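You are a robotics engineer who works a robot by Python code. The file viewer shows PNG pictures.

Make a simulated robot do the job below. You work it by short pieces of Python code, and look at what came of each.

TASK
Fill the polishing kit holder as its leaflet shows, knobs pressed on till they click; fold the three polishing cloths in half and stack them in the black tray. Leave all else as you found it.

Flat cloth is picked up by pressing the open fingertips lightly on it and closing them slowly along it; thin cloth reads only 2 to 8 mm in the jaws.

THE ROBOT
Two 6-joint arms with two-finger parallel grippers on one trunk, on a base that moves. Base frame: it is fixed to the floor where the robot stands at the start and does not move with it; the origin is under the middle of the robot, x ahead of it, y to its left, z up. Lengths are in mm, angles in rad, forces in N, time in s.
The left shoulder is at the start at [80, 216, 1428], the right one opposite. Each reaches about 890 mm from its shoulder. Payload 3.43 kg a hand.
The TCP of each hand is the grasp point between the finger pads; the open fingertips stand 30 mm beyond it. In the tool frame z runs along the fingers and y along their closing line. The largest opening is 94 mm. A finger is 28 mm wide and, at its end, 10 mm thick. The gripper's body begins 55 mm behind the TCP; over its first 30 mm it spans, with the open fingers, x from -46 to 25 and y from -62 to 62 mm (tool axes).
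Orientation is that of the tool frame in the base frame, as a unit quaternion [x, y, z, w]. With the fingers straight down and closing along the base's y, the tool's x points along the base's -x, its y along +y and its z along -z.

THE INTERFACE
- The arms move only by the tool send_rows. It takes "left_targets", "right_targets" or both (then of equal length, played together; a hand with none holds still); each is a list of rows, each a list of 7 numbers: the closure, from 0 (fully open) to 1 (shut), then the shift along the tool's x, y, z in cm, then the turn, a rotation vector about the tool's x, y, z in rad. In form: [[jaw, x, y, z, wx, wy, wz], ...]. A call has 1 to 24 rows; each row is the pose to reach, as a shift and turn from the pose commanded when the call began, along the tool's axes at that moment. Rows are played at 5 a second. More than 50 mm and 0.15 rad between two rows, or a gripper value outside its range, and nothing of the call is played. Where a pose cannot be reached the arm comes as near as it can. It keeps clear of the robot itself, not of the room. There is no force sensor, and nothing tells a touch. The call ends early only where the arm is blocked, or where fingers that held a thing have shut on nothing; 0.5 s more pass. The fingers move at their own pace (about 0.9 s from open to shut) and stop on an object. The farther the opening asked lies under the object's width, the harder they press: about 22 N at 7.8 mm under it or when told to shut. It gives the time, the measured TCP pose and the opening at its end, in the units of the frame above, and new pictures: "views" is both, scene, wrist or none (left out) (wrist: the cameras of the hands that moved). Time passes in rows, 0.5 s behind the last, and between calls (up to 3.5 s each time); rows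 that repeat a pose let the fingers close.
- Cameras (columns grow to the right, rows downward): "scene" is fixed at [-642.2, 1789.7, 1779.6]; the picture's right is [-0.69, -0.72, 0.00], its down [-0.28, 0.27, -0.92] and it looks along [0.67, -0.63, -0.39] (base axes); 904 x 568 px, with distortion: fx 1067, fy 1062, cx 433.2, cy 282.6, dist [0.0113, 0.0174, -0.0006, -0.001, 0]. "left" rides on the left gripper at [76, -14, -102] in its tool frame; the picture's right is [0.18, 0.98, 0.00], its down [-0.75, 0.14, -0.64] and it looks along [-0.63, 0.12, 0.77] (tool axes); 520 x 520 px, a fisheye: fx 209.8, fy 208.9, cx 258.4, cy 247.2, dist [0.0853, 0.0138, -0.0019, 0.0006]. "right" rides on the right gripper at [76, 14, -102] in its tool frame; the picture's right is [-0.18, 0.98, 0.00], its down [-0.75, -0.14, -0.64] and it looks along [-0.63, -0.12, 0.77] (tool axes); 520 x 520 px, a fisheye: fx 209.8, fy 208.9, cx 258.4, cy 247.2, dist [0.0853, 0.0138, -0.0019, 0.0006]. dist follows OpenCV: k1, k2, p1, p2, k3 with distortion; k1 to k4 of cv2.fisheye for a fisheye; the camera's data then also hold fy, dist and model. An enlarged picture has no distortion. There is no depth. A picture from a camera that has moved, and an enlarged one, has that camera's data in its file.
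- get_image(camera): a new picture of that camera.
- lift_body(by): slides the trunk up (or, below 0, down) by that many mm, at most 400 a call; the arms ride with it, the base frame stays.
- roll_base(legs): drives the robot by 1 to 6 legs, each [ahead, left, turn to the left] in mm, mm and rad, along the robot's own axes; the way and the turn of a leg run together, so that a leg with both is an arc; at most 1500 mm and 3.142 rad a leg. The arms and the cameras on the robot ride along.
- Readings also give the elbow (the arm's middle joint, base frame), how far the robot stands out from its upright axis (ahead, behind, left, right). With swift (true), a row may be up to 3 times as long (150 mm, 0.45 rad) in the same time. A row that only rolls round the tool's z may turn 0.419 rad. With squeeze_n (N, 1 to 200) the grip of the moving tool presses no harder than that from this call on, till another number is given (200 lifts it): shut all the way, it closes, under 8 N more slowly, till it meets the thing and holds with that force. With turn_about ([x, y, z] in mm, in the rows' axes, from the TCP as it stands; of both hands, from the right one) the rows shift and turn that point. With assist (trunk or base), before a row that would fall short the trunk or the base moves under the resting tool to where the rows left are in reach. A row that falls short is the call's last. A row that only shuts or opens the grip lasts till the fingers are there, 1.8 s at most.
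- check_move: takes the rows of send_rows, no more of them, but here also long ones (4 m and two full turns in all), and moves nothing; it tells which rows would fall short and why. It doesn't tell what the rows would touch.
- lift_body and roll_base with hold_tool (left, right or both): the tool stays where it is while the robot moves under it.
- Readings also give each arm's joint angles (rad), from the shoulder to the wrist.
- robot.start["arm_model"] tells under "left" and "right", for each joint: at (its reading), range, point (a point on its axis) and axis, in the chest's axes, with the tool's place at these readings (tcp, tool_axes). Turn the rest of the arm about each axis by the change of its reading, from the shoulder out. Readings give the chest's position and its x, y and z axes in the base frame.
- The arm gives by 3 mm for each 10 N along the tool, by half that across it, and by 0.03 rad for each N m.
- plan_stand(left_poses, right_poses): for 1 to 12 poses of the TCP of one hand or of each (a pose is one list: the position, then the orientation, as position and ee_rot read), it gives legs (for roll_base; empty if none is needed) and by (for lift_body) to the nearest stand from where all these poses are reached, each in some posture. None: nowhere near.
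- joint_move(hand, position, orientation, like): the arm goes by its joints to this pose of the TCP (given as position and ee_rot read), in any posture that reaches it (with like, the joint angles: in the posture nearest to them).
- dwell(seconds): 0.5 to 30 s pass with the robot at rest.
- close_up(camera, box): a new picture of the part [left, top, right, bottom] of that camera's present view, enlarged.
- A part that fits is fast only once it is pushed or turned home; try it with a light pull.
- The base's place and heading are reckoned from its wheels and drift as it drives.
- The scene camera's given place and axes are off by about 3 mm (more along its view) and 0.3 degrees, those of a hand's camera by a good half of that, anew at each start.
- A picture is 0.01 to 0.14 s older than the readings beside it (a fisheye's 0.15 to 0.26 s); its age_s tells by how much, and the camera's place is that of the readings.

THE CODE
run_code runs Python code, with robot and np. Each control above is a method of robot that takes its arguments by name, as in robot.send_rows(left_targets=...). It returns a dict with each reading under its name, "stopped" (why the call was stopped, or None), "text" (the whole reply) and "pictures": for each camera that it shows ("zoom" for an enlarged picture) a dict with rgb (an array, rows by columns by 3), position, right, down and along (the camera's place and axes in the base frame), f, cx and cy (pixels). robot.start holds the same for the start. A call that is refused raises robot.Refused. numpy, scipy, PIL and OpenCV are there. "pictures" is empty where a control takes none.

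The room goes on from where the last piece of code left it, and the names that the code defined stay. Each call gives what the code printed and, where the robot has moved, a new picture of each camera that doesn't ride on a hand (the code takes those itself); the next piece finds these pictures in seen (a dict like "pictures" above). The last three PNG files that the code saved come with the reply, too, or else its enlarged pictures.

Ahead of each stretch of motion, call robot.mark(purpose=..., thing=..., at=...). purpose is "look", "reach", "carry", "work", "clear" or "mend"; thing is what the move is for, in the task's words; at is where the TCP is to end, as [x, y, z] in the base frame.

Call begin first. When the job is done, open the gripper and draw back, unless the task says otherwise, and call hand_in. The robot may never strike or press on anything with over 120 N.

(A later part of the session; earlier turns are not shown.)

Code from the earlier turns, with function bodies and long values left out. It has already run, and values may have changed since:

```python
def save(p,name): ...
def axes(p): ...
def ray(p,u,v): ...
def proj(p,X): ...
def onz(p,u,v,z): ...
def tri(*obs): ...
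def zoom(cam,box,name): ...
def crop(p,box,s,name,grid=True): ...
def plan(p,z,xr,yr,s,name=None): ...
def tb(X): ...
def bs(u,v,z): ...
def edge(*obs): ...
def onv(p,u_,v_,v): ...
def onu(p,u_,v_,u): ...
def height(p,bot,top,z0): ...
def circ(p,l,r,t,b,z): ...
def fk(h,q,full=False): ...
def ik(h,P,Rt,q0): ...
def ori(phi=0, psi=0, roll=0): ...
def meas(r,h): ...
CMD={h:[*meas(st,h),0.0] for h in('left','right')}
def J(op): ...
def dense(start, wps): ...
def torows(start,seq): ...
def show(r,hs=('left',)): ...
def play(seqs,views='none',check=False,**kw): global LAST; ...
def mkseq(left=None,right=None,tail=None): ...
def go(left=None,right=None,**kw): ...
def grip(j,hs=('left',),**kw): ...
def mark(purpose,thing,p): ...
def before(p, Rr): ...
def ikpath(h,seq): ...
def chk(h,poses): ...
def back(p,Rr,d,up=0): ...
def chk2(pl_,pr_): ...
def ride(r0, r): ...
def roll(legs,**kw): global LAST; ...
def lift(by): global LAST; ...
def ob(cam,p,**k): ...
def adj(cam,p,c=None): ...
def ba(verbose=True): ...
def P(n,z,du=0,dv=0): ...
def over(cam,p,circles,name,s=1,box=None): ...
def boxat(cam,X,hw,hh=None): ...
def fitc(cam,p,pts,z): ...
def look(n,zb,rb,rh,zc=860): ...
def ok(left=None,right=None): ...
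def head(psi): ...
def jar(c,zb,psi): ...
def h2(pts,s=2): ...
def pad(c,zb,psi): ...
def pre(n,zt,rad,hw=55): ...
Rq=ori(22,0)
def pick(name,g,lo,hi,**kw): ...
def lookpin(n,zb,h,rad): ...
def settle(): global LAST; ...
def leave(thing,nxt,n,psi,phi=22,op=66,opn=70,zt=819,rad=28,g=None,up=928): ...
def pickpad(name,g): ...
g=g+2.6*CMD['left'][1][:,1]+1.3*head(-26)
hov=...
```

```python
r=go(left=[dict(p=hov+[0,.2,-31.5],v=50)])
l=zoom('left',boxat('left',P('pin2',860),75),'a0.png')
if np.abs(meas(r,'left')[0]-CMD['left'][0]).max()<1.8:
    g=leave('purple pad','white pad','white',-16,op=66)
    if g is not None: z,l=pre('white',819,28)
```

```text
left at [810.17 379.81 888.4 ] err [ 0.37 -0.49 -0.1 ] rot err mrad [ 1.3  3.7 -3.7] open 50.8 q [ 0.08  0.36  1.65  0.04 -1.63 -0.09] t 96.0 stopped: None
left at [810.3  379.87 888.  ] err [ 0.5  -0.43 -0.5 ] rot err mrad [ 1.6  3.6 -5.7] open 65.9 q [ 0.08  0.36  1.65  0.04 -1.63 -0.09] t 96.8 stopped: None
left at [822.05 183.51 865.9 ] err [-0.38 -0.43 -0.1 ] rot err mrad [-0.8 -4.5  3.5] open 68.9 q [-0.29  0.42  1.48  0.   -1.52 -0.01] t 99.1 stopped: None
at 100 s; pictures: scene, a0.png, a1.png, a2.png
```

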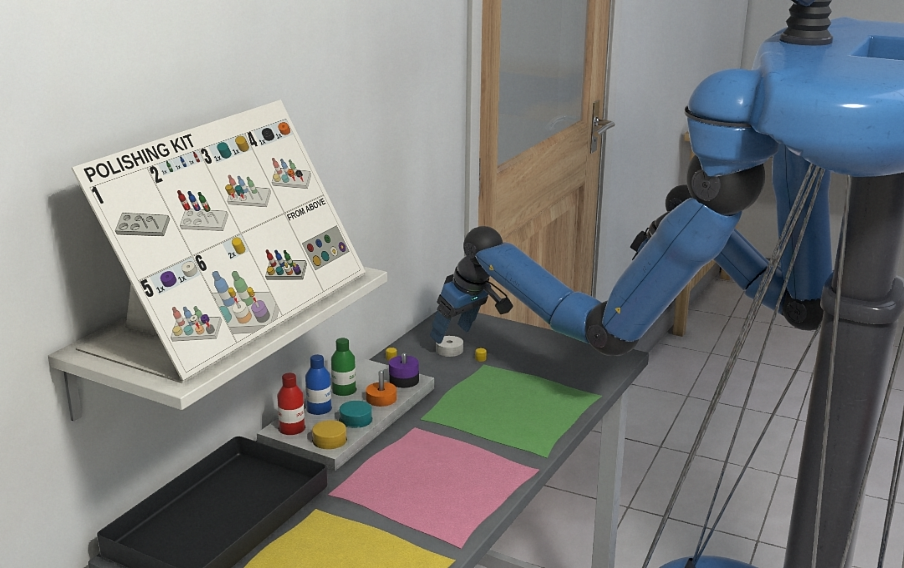

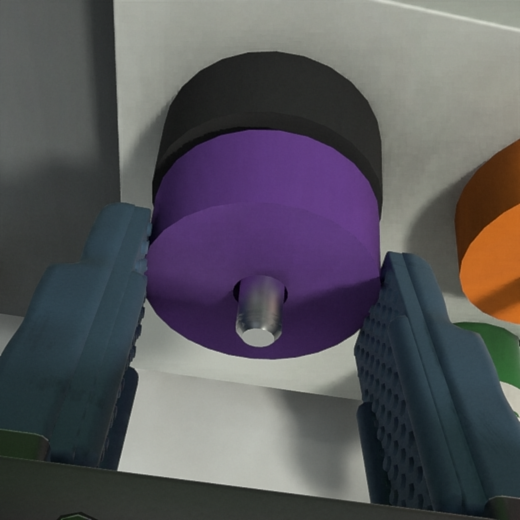

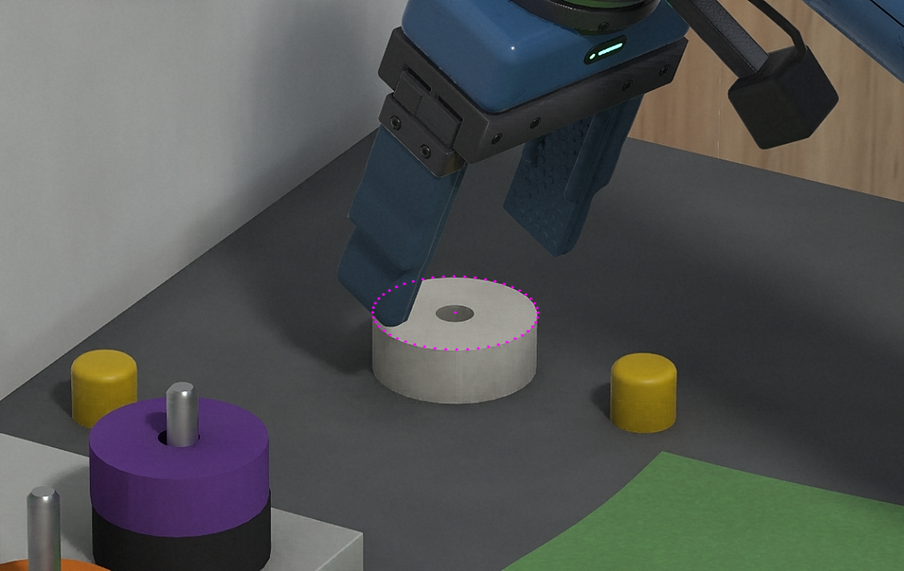

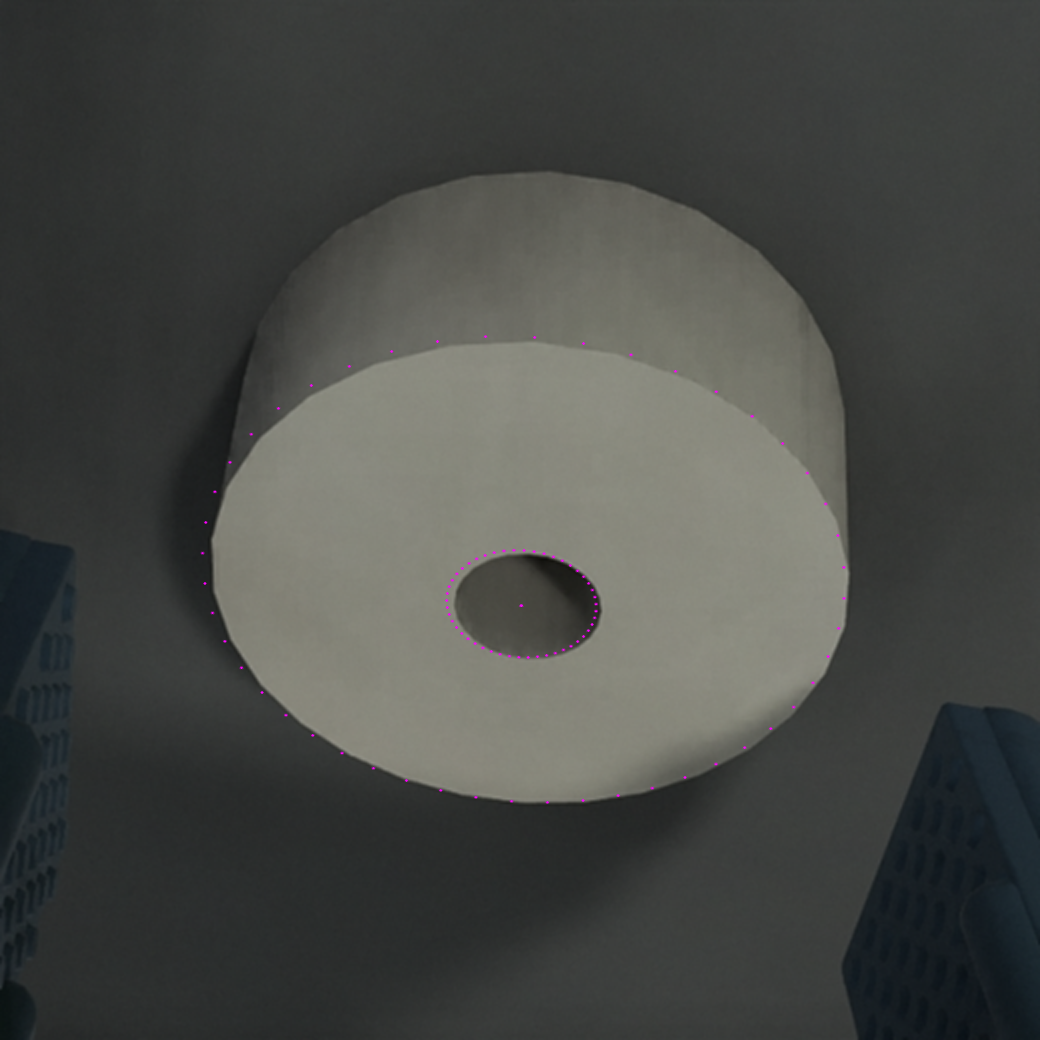

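```python
g=g+1.7*CMD['left'][1][:,1]+0.5*head(-16)
mark('reach','white pad',g)
r=go(left=[dict(p=g,v=70)])
if np.abs(meas(r,'left')[0]-CMD['left'][0]).max()<2.2:
    r=grip(J(49))
    if 47<r['left_opening']<56:
        hov=pad((818.0,460.4),887,0)
        mark('carry','white pad',pad((818.0,460.4),842.5,0))
        r=go(left=[dict(p=g+[0,0,8],v=40,r=4),dict(p=g+[-5,30,110],v=160,r=50),dict(p=hov+[0,0,17],R=Rq,v=220,r=12),dict(p=hov,v=50)]);show(settle())
        z,l=lookpin('pin1',887,20,28)
```

```text
left at [823.46 184.77 833.4 ] err [ 0.08 -0.67 -0.6 ] rot err mrad [-0.3 -2.6  3.5] open 68.9 q [-0.28  0.41  1.4   0.   -1.42 -0.01] t 100.5 stopped: None
left at [823.58 184.84 834.2 ] err [ 0.2 -0.6  0.2] rot err mrad [-0.3 -2.6  3.5] open 51.2 q [-0.28  0.41  1.4   0.   -1.42 -0.01] t 101.3 stopped: None
left at [809.59 459.88 921.3 ] err [-0.21 -0.52 -0.7 ] rot err mrad [ 3.8 -0.7  0.8] open 50.0 q [ 0.24  0.42  1.66  0.09 -1.71 -0.23] t 104.2 stopped: None
left at [809.74 460.04 921.7 ] err [-0.06 -0.36 -0.3 ] rot err mrad [ 2.3 -0.4 -1.5] open 50.0 q [ 0.24  0.43  1.66  0.1  -1.71 -0.23] t 104.7 stopped: None
at 105 s; pictures: scene, a0.png, a1.png
```

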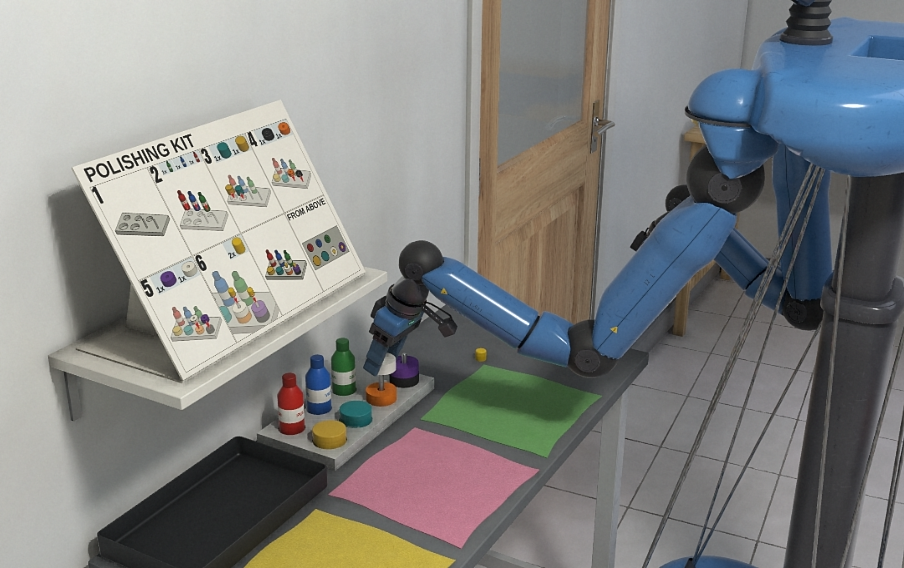

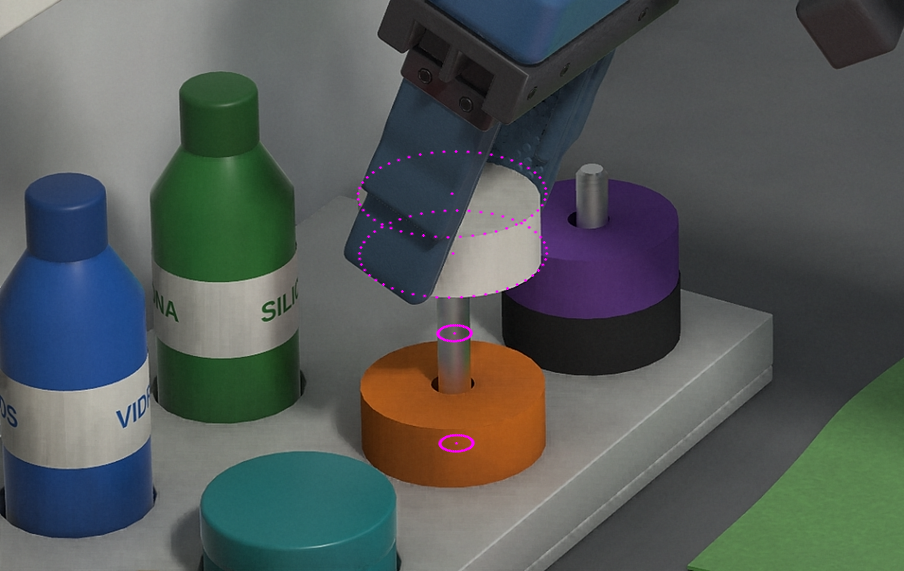

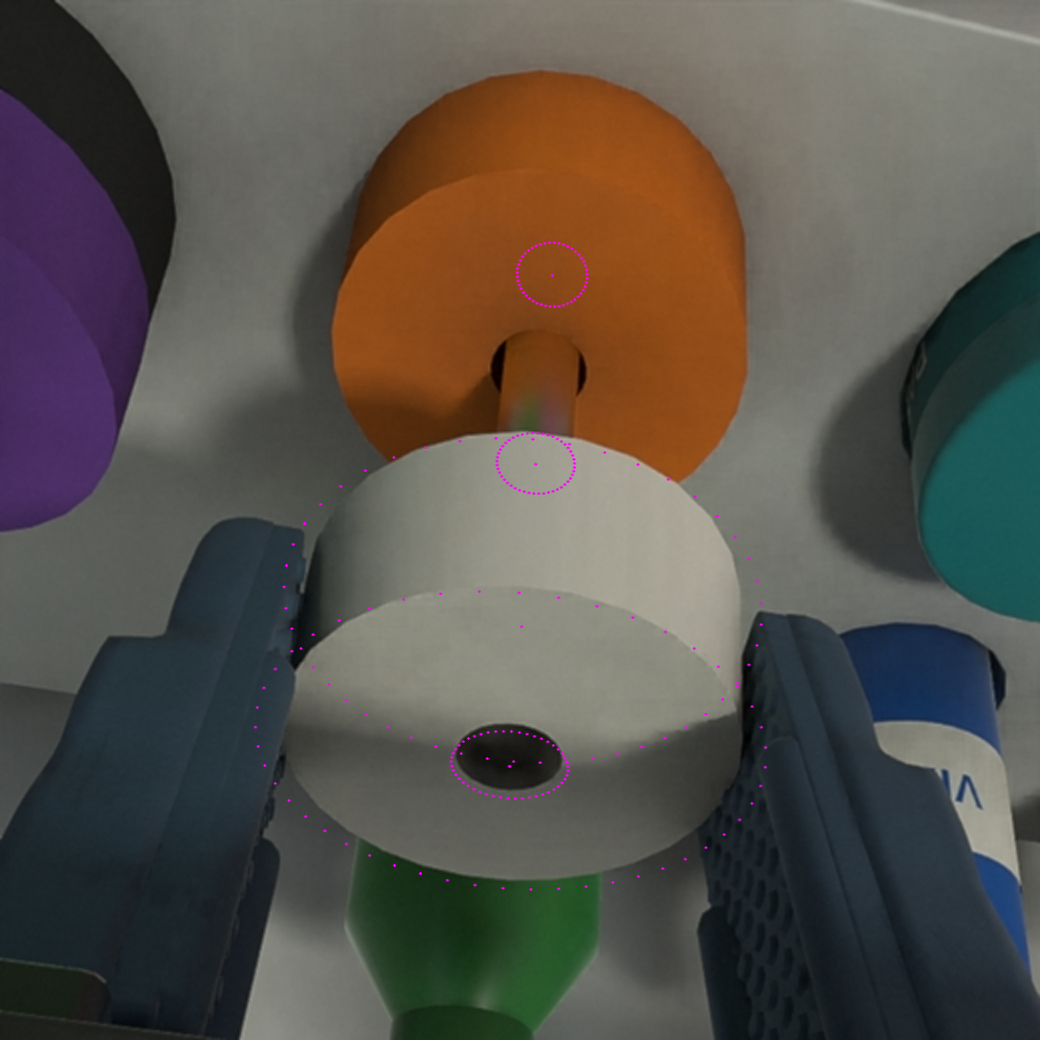

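```python
tg=hov+[-0.5,0,0]
r=go(left=[dict(p=tg-[0,0,1.5],v=15,r=1),dict(p=tg-[0,0,14],v=25),dict(p=tg-[0,0,42],v=60)])
l=zoom('left',boxat('left',P('pin1',860),75),'a0.png')
```

```text
left at [809.13 460.11 879.7 ] err [-0.17 -0.29 -0.3 ] rot err mrad [ 2.3 -0.4 -1.5] open 50.0 q [ 0.24  0.39  1.58  0.1  -1.6  -0.24] t 106.3 stopped: None
at 106 s; pictures: scene, a0.png
```

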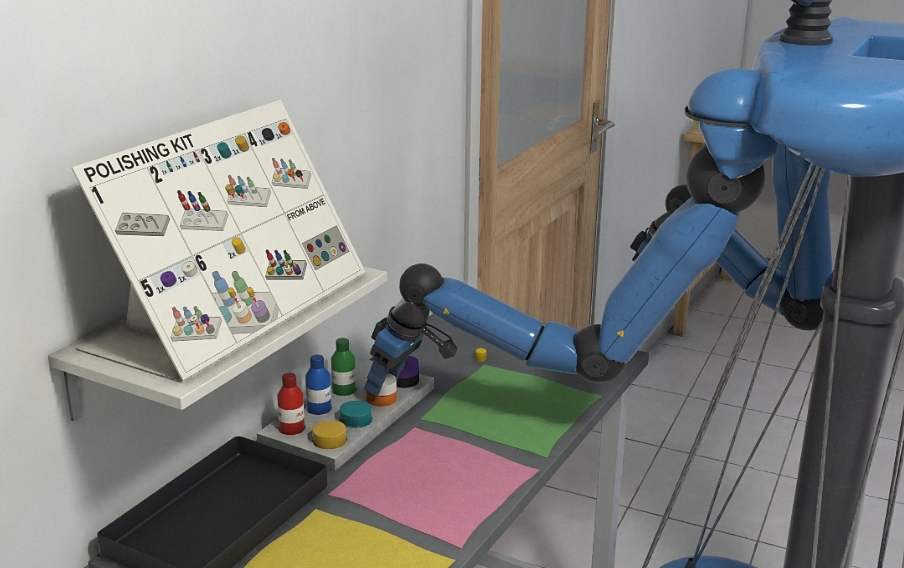

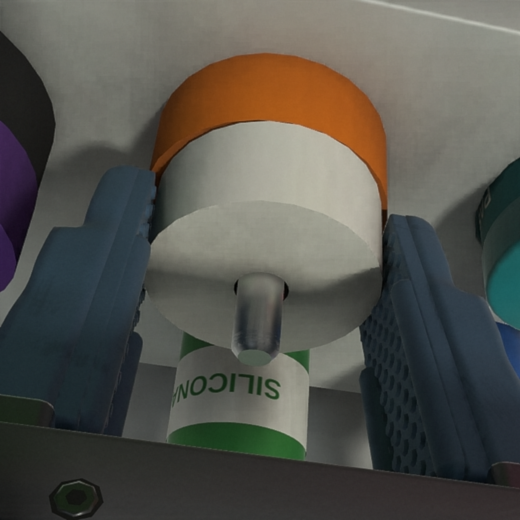

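```python
g=leave('white pad','knob','knobB',-18,op=63,opn=38)
if g is not None: z,l=pre('knobB',817.5,11,35)
```

```text
left at [809.13 460.11 879.5 ] err [-0.17 -0.29 -0.5 ] rot err mrad [ 2.3 -0.4 -1.5] open 63.0 q [ 0.24  0.39  1.58  0.1  -1.6  -0.24] t 107.1 stopped: None
left at [748.49 185.61 865.5 ] err [-0.72 -0.48 -0.5 ] rot err mrad [3.7 0.7 2.3] open 39.1 q [-0.32  0.23  1.76 -0.   -1.61 -0.01] t 109.8 stopped: None
at 110 s; pictures: scene, a1.png, a2.png
```

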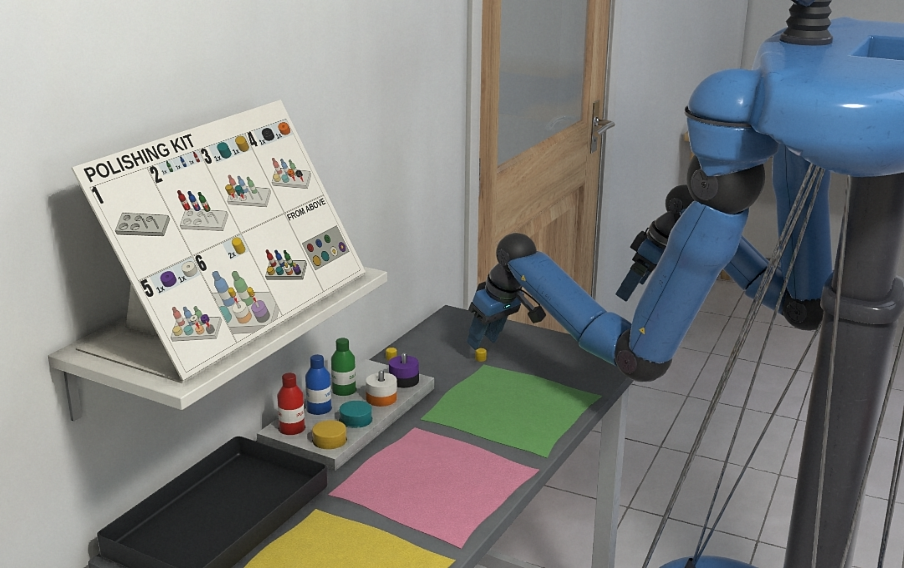

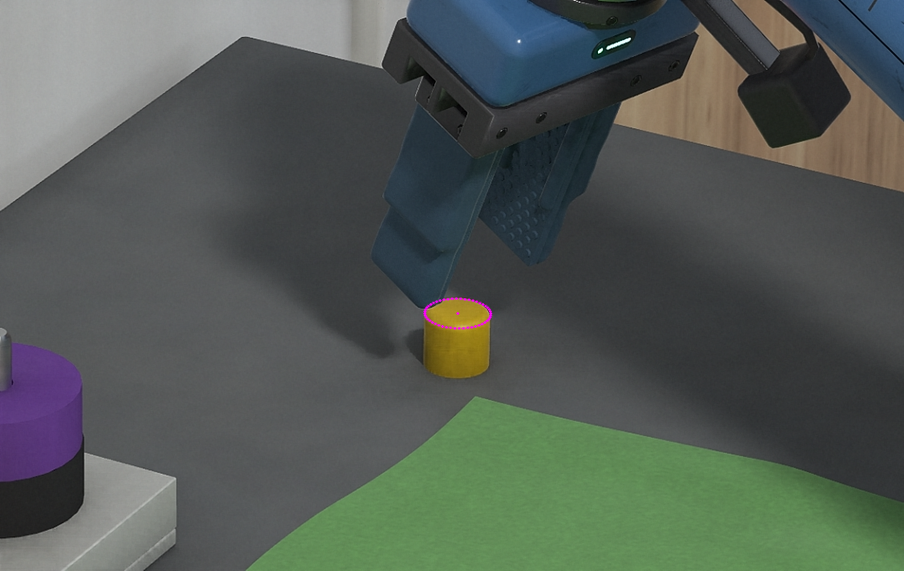

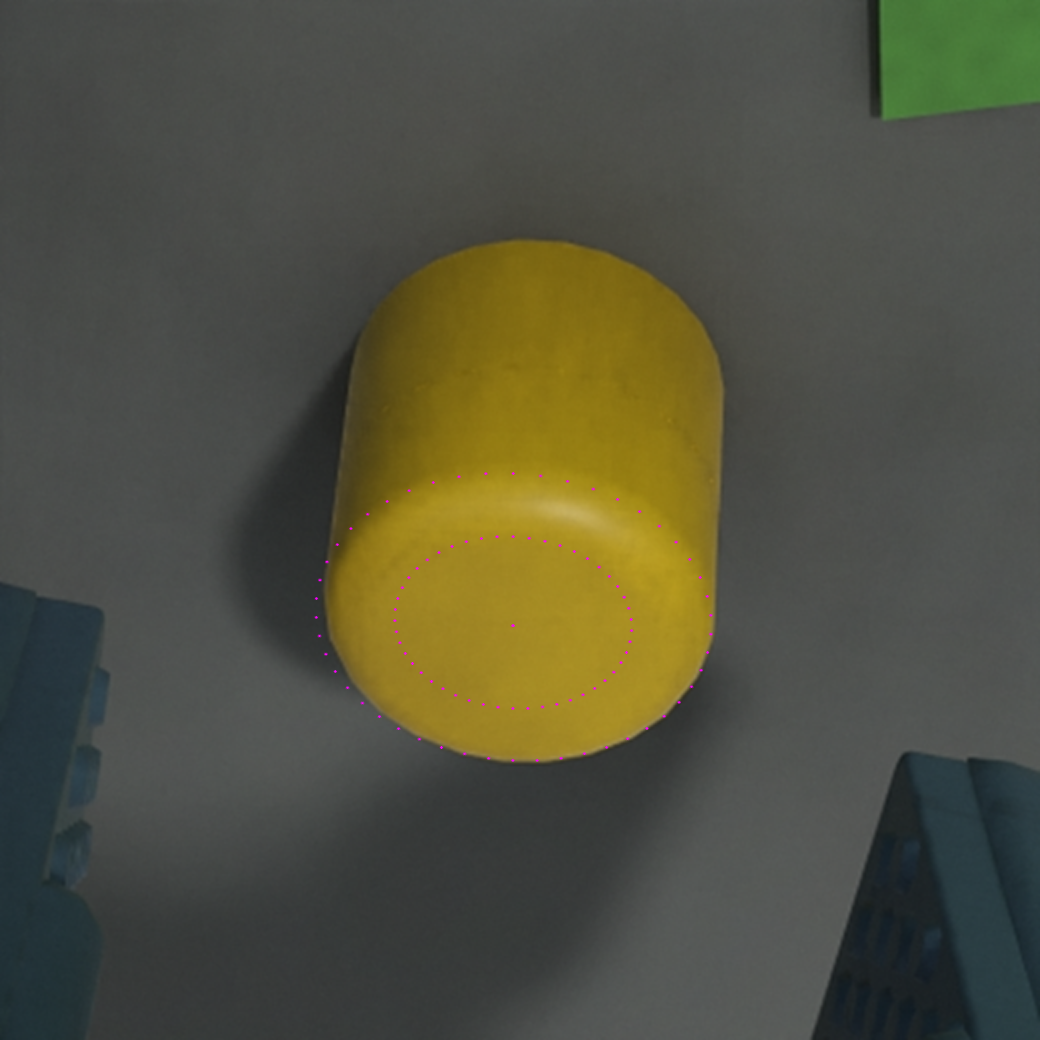

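```python
def lookknob(n,zb):
    z=zoom('scene',boxat('scene',P(n,880),40,25),'a0.png')
    cs=[(P(n,zb),11),(P(n,zb+18.5),11),(P(n,870),5),(P(n,880),3.5)]
    over('s',z,cs,'a0.png')
    l=zoom('left',boxat('left',P(n,884),40),'a1.png')
    over('l',l,cs,'a1.png',2)
    return z,l
g=g+1.4*CMD['left'][1][:,1]+0.6*head(-18)
if pick('knob',g,18,26):
    hov=pad((818.0,460.3),886,0)
    mark('carry','knob',pad((818.0,460.3),868,0))
    r=go(left=[dict(p=g+[5,30,105],v=160,r=50),dict(p=hov+[0,0,13],R=Rq,v=220,r=12),dict(p=hov,v=50)]);show(settle())
    z,l=lookknob('pin1',886)
```

```text
left at [749.87 186.77 833.4 ] err [-0.34 -0.47 -0.6 ] rot err mrad [3.7 0.7 2.3] open 39.1 q [-0.32  0.21  1.69  0.   -1.52 -0.01] t 111.3 stopped: None
left at [750.06 186.71 834.1 ] err [-0.15 -0.52  0.1 ] rot err mrad [3.7 0.7 2.3] open 21.0 q [-0.32  0.21  1.69  0.   -1.52 -0.01] t 112.0 stopped: None
left at [809.35 460.15 920.2 ] err [-0.45 -0.15 -0.8 ] rot err mrad [-2.1  2.2  1.7] open 21.0 q [ 0.25  0.42  1.66  0.1  -1.71 -0.23] t 114.7 stopped: None
left at [809.55 460.1  920.8 ] err [-0.25 -0.2  -0.2 ] rot err mrad [-2.1  2.2  1.7] open 21.0 q [ 0.25  0.43  1.66  0.1  -1.71 -0.23] t 115.2 stopped: None
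at 115 s; pictures: scene, a0.png, a1.png
```

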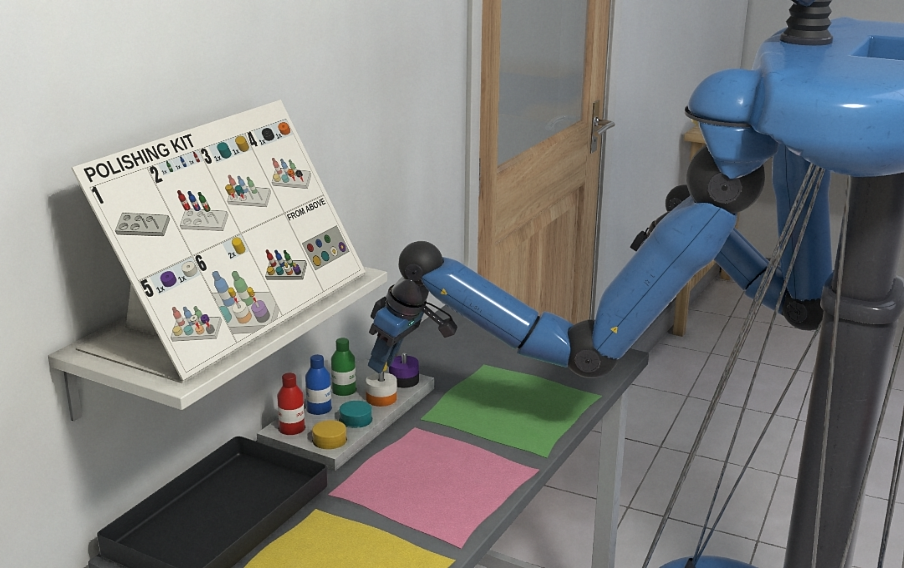

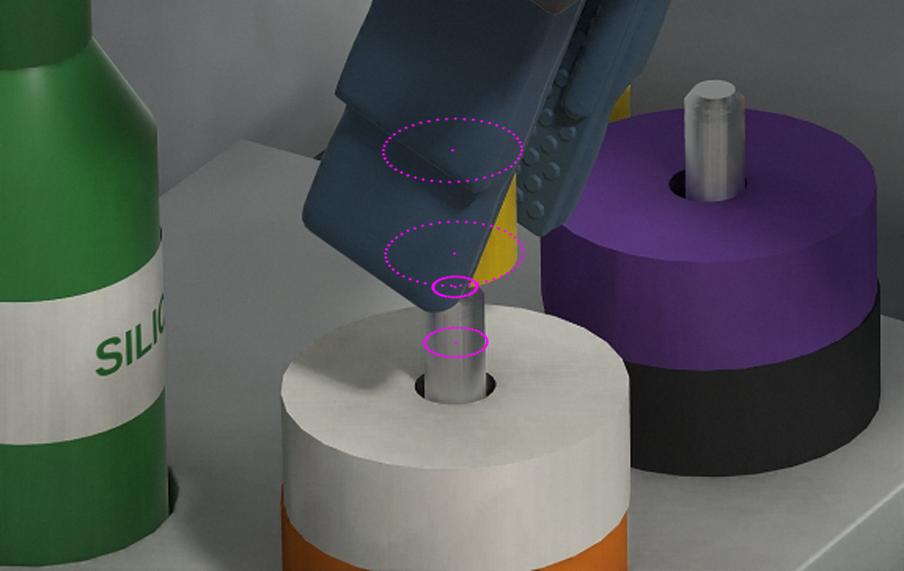

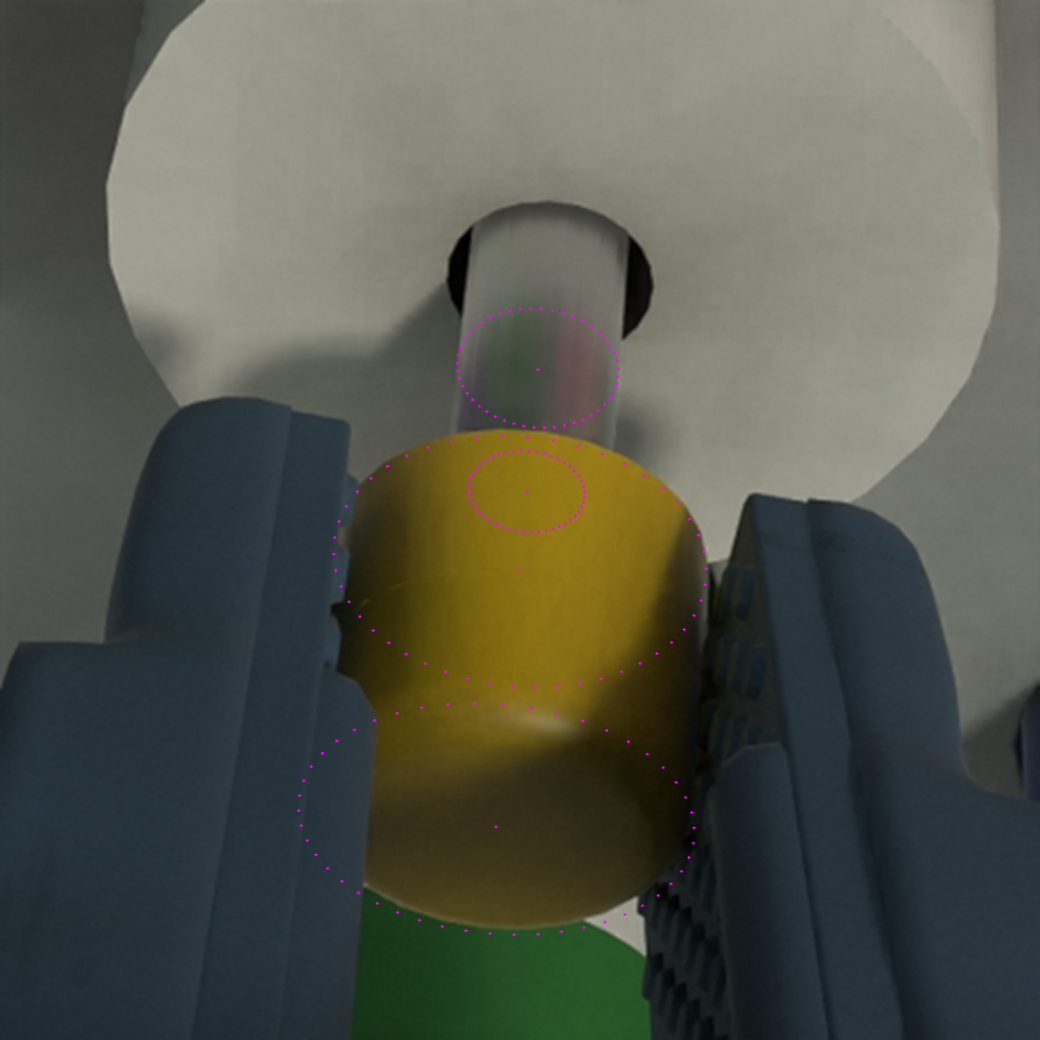

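```python
tg=hov+[-0.6,0,0]
mark('work','knob',[tg[0],tg[1],901])
r=go(left=[dict(p=tg-[0,0,2],v=15,r=1),dict(p=[tg[0],tg[1],902],v=20)])
zb=meas(r,'left')[0][2]-35
z,l=lookknob('pin1',zb)
```

```text
left at [809.08 459.92 906.9 ] err [-0.12 -0.38  4.9 ] rot err mrad [ 1.  -6.6  0.6] open 21.0 q [ 0.25  0.41  1.63  0.1  -1.66 -0.23] t 116.4 stopped: None
at 116 s; pictures: scene, a0.png, a1.png
```

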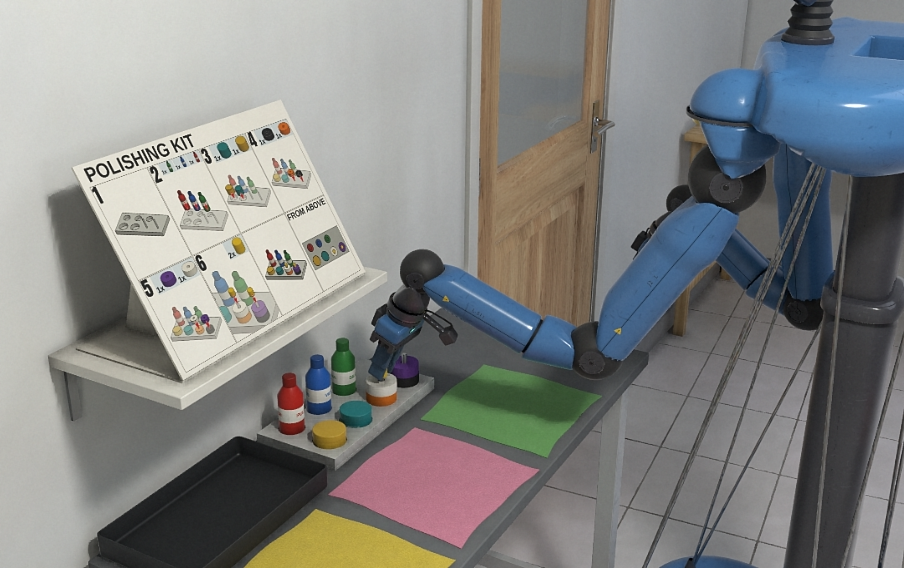

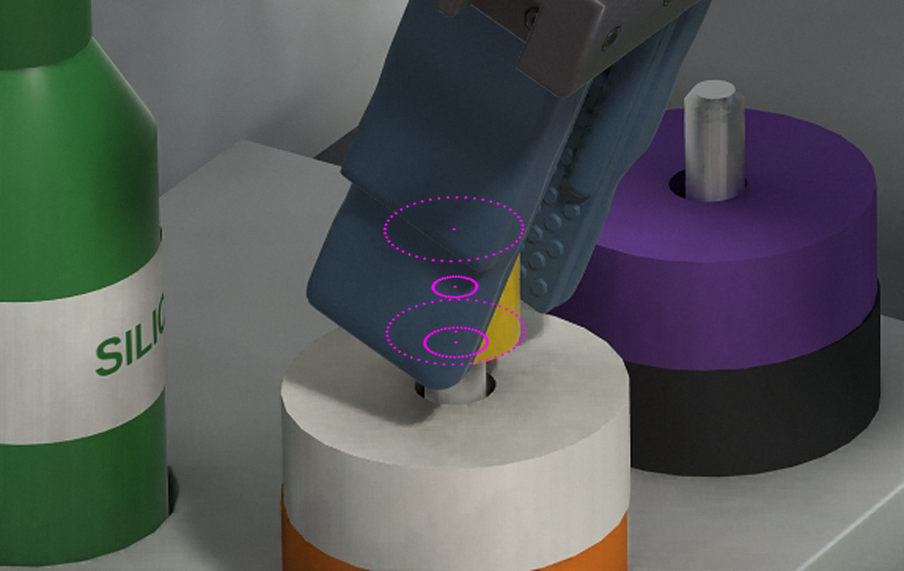

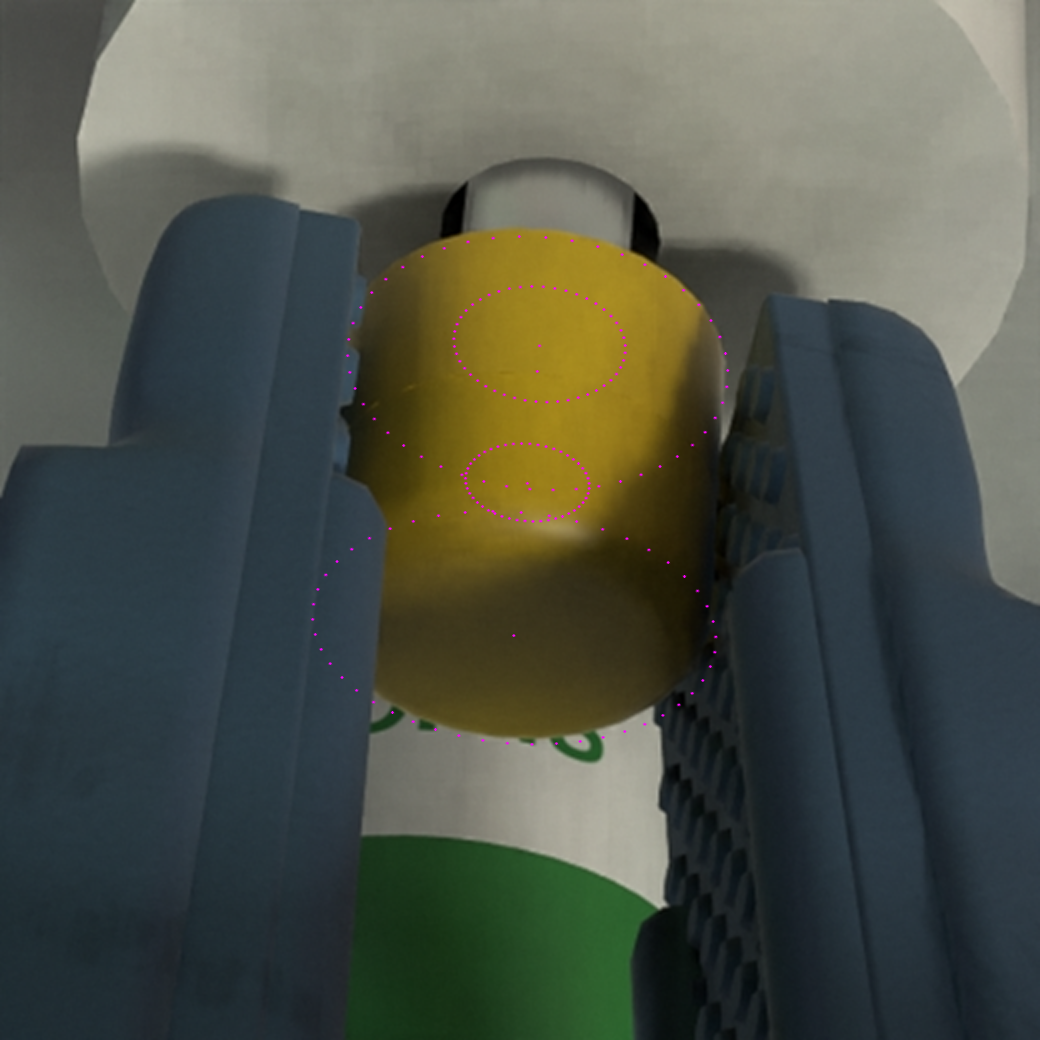

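```python
r=go(left=[dict(p=[tg[0],tg[1],897],v=12)])
zb=meas(r,'left')[0][2]-35
z,l=lookknob('pin1',zb)
```

```text
left at [808.54 459.87 905.6 ] err [-0.66 -0.43  8.6 ] rot err mrad [  2.1 -12.7   0.8] open 21.0 q [ 0.25  0.41  1.63  0.1  -1.65 -0.23] t 117.3 stopped: None
at 117 s; pictures: scene, a0.png, a1.png
```

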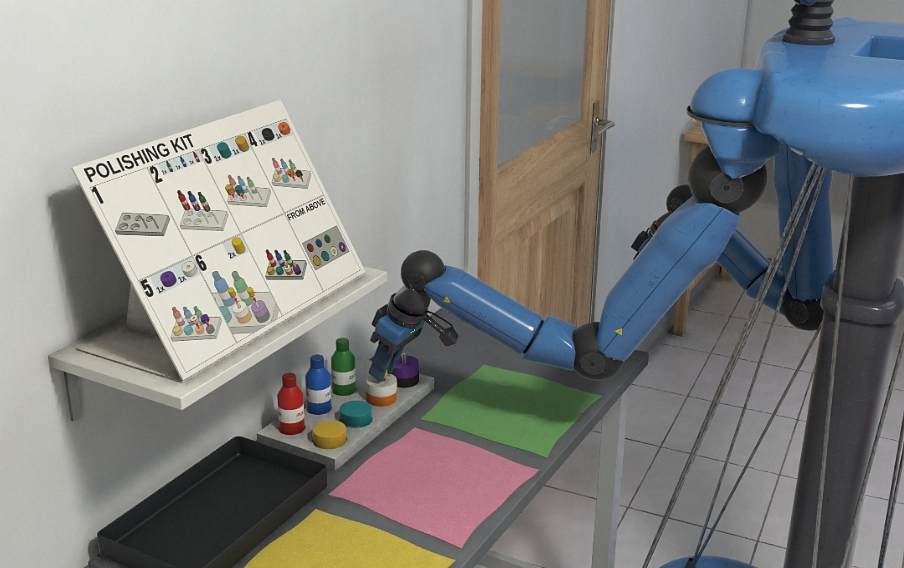

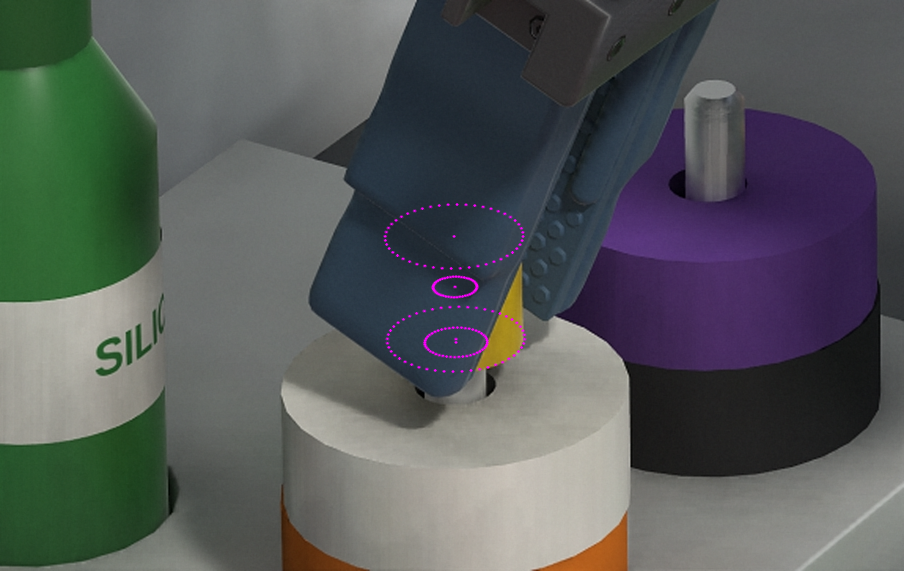

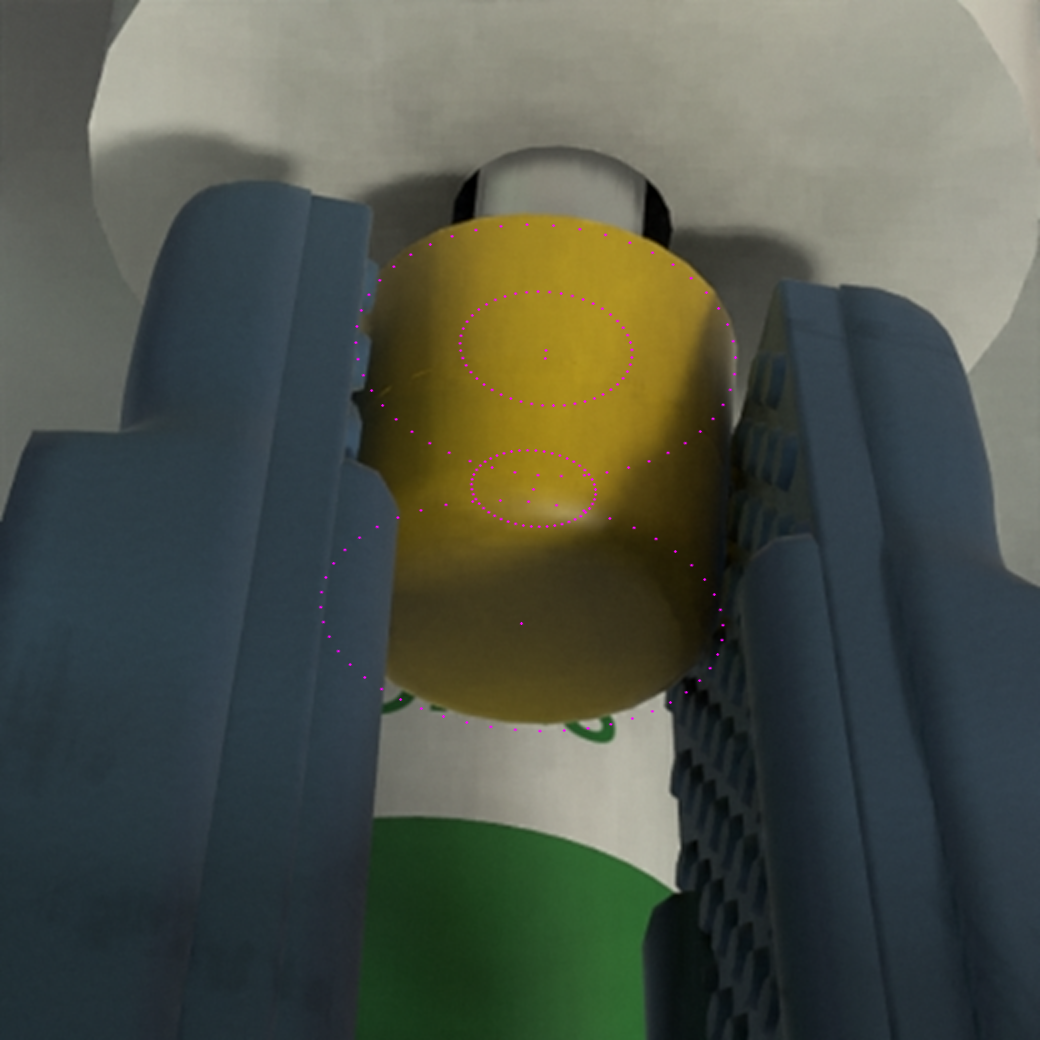

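```python
mark('work','knob',[tg[0],tg[1],908.6])
r=go(left=[dict(p=[tg[0],tg[1],908.6],v=20)])
z,l=lookknob('pin1',870.5)
```

```text
left at [808.98 459.95 905.8 ] err [-0.22 -0.35 -2.8 ] rot err mrad [-1.5  6.   1.8] open 21.0 q [ 0.25  0.41  1.64  0.1  -1.68 -0.23] t 118.1 stopped: None
at 118 s; pictures: scene, a0.png, a1.png
```

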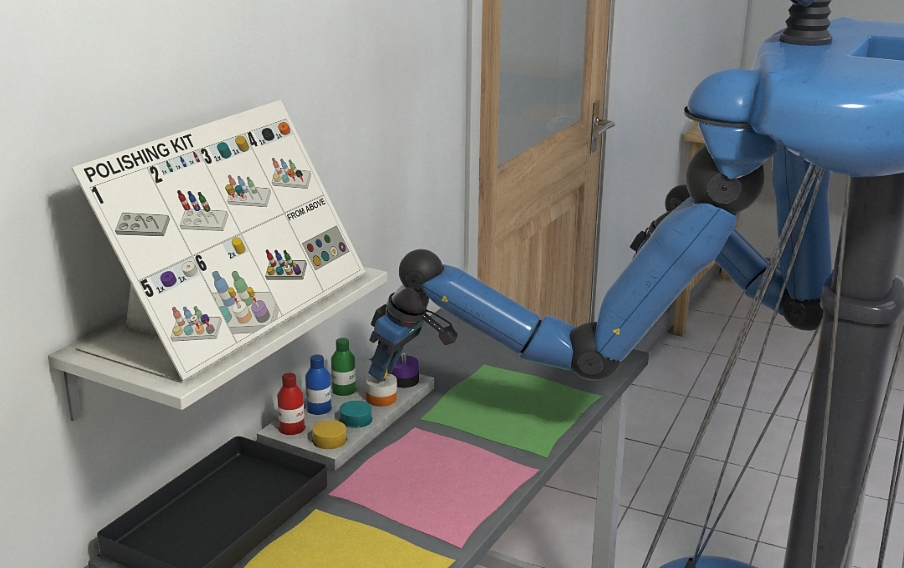

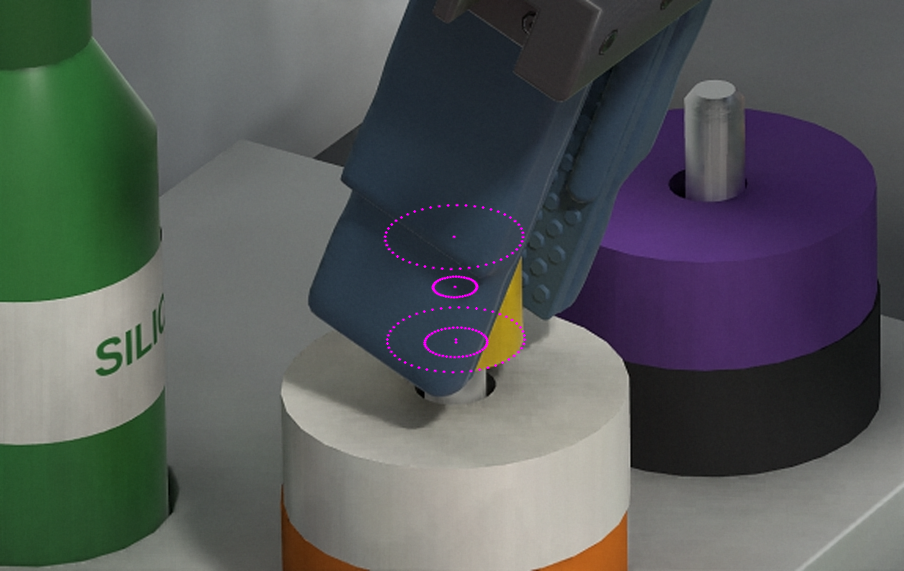

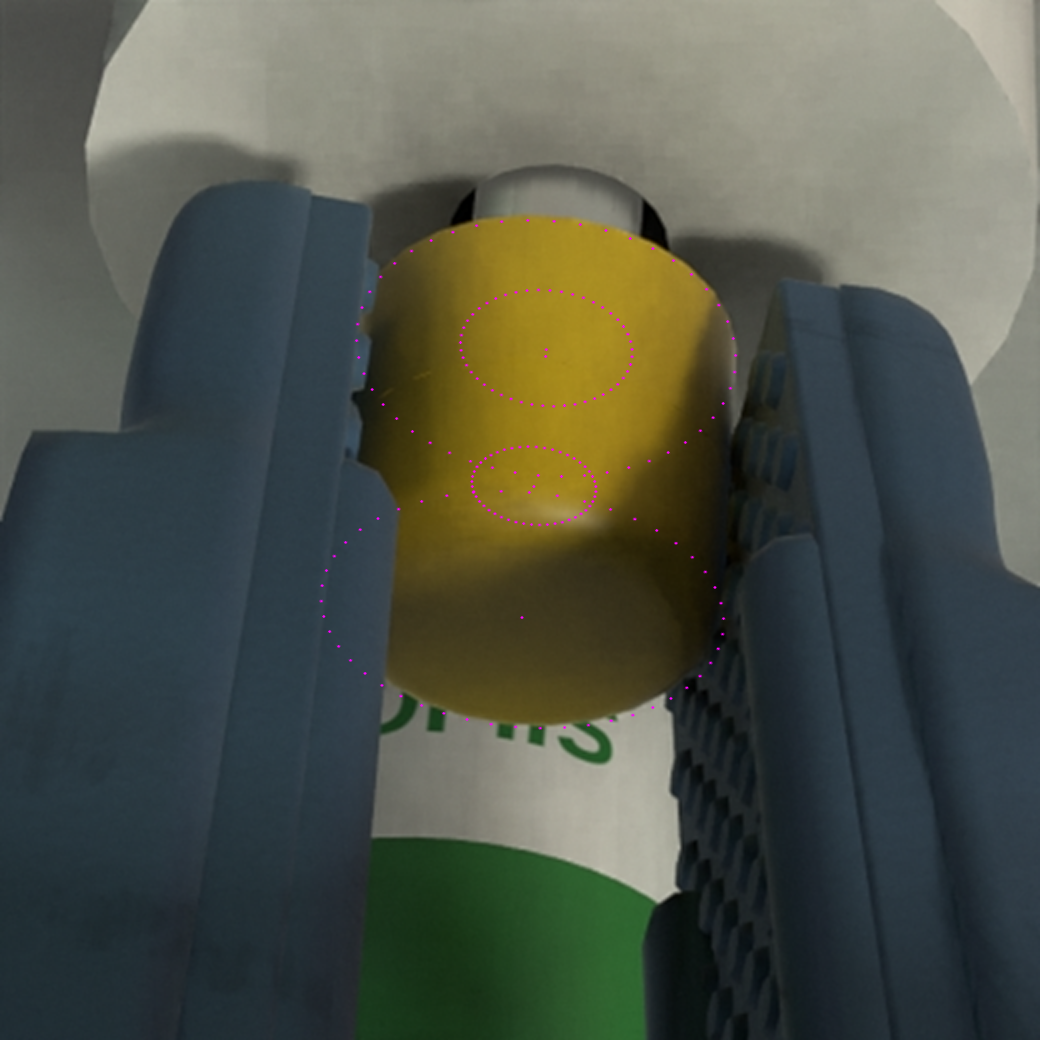

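```python
g=leave('knob','second knob','knobA',-6,op=38,opn=38,up=935)
if g is not None: z,l=pre('knobA',817.5,11,35)
z=zoom('scene',boxat('scene',P('pin1',870),75,47),'a0.png')
```

```text
left at [809.13 460.11 908.7 ] err [-0.07 -0.19  0.1 ] rot err mrad [ 3.5 -3.   1.1] open 37.8 q [ 0.24  0.41  1.64  0.09 -1.67 -0.23] t 119.0 stopped: None
left at [906.19 271.57 866.  ] err [ 0.08 -0.84  0.  ] rot err mrad [-2.9  0.4  3.9] open 37.8 q [-0.12  0.63  1.14  0.   -1.38  0.  ] t 121.2 stopped: None
at 122 s; pictures: scene, a1.png, a2.png, a0.png
```

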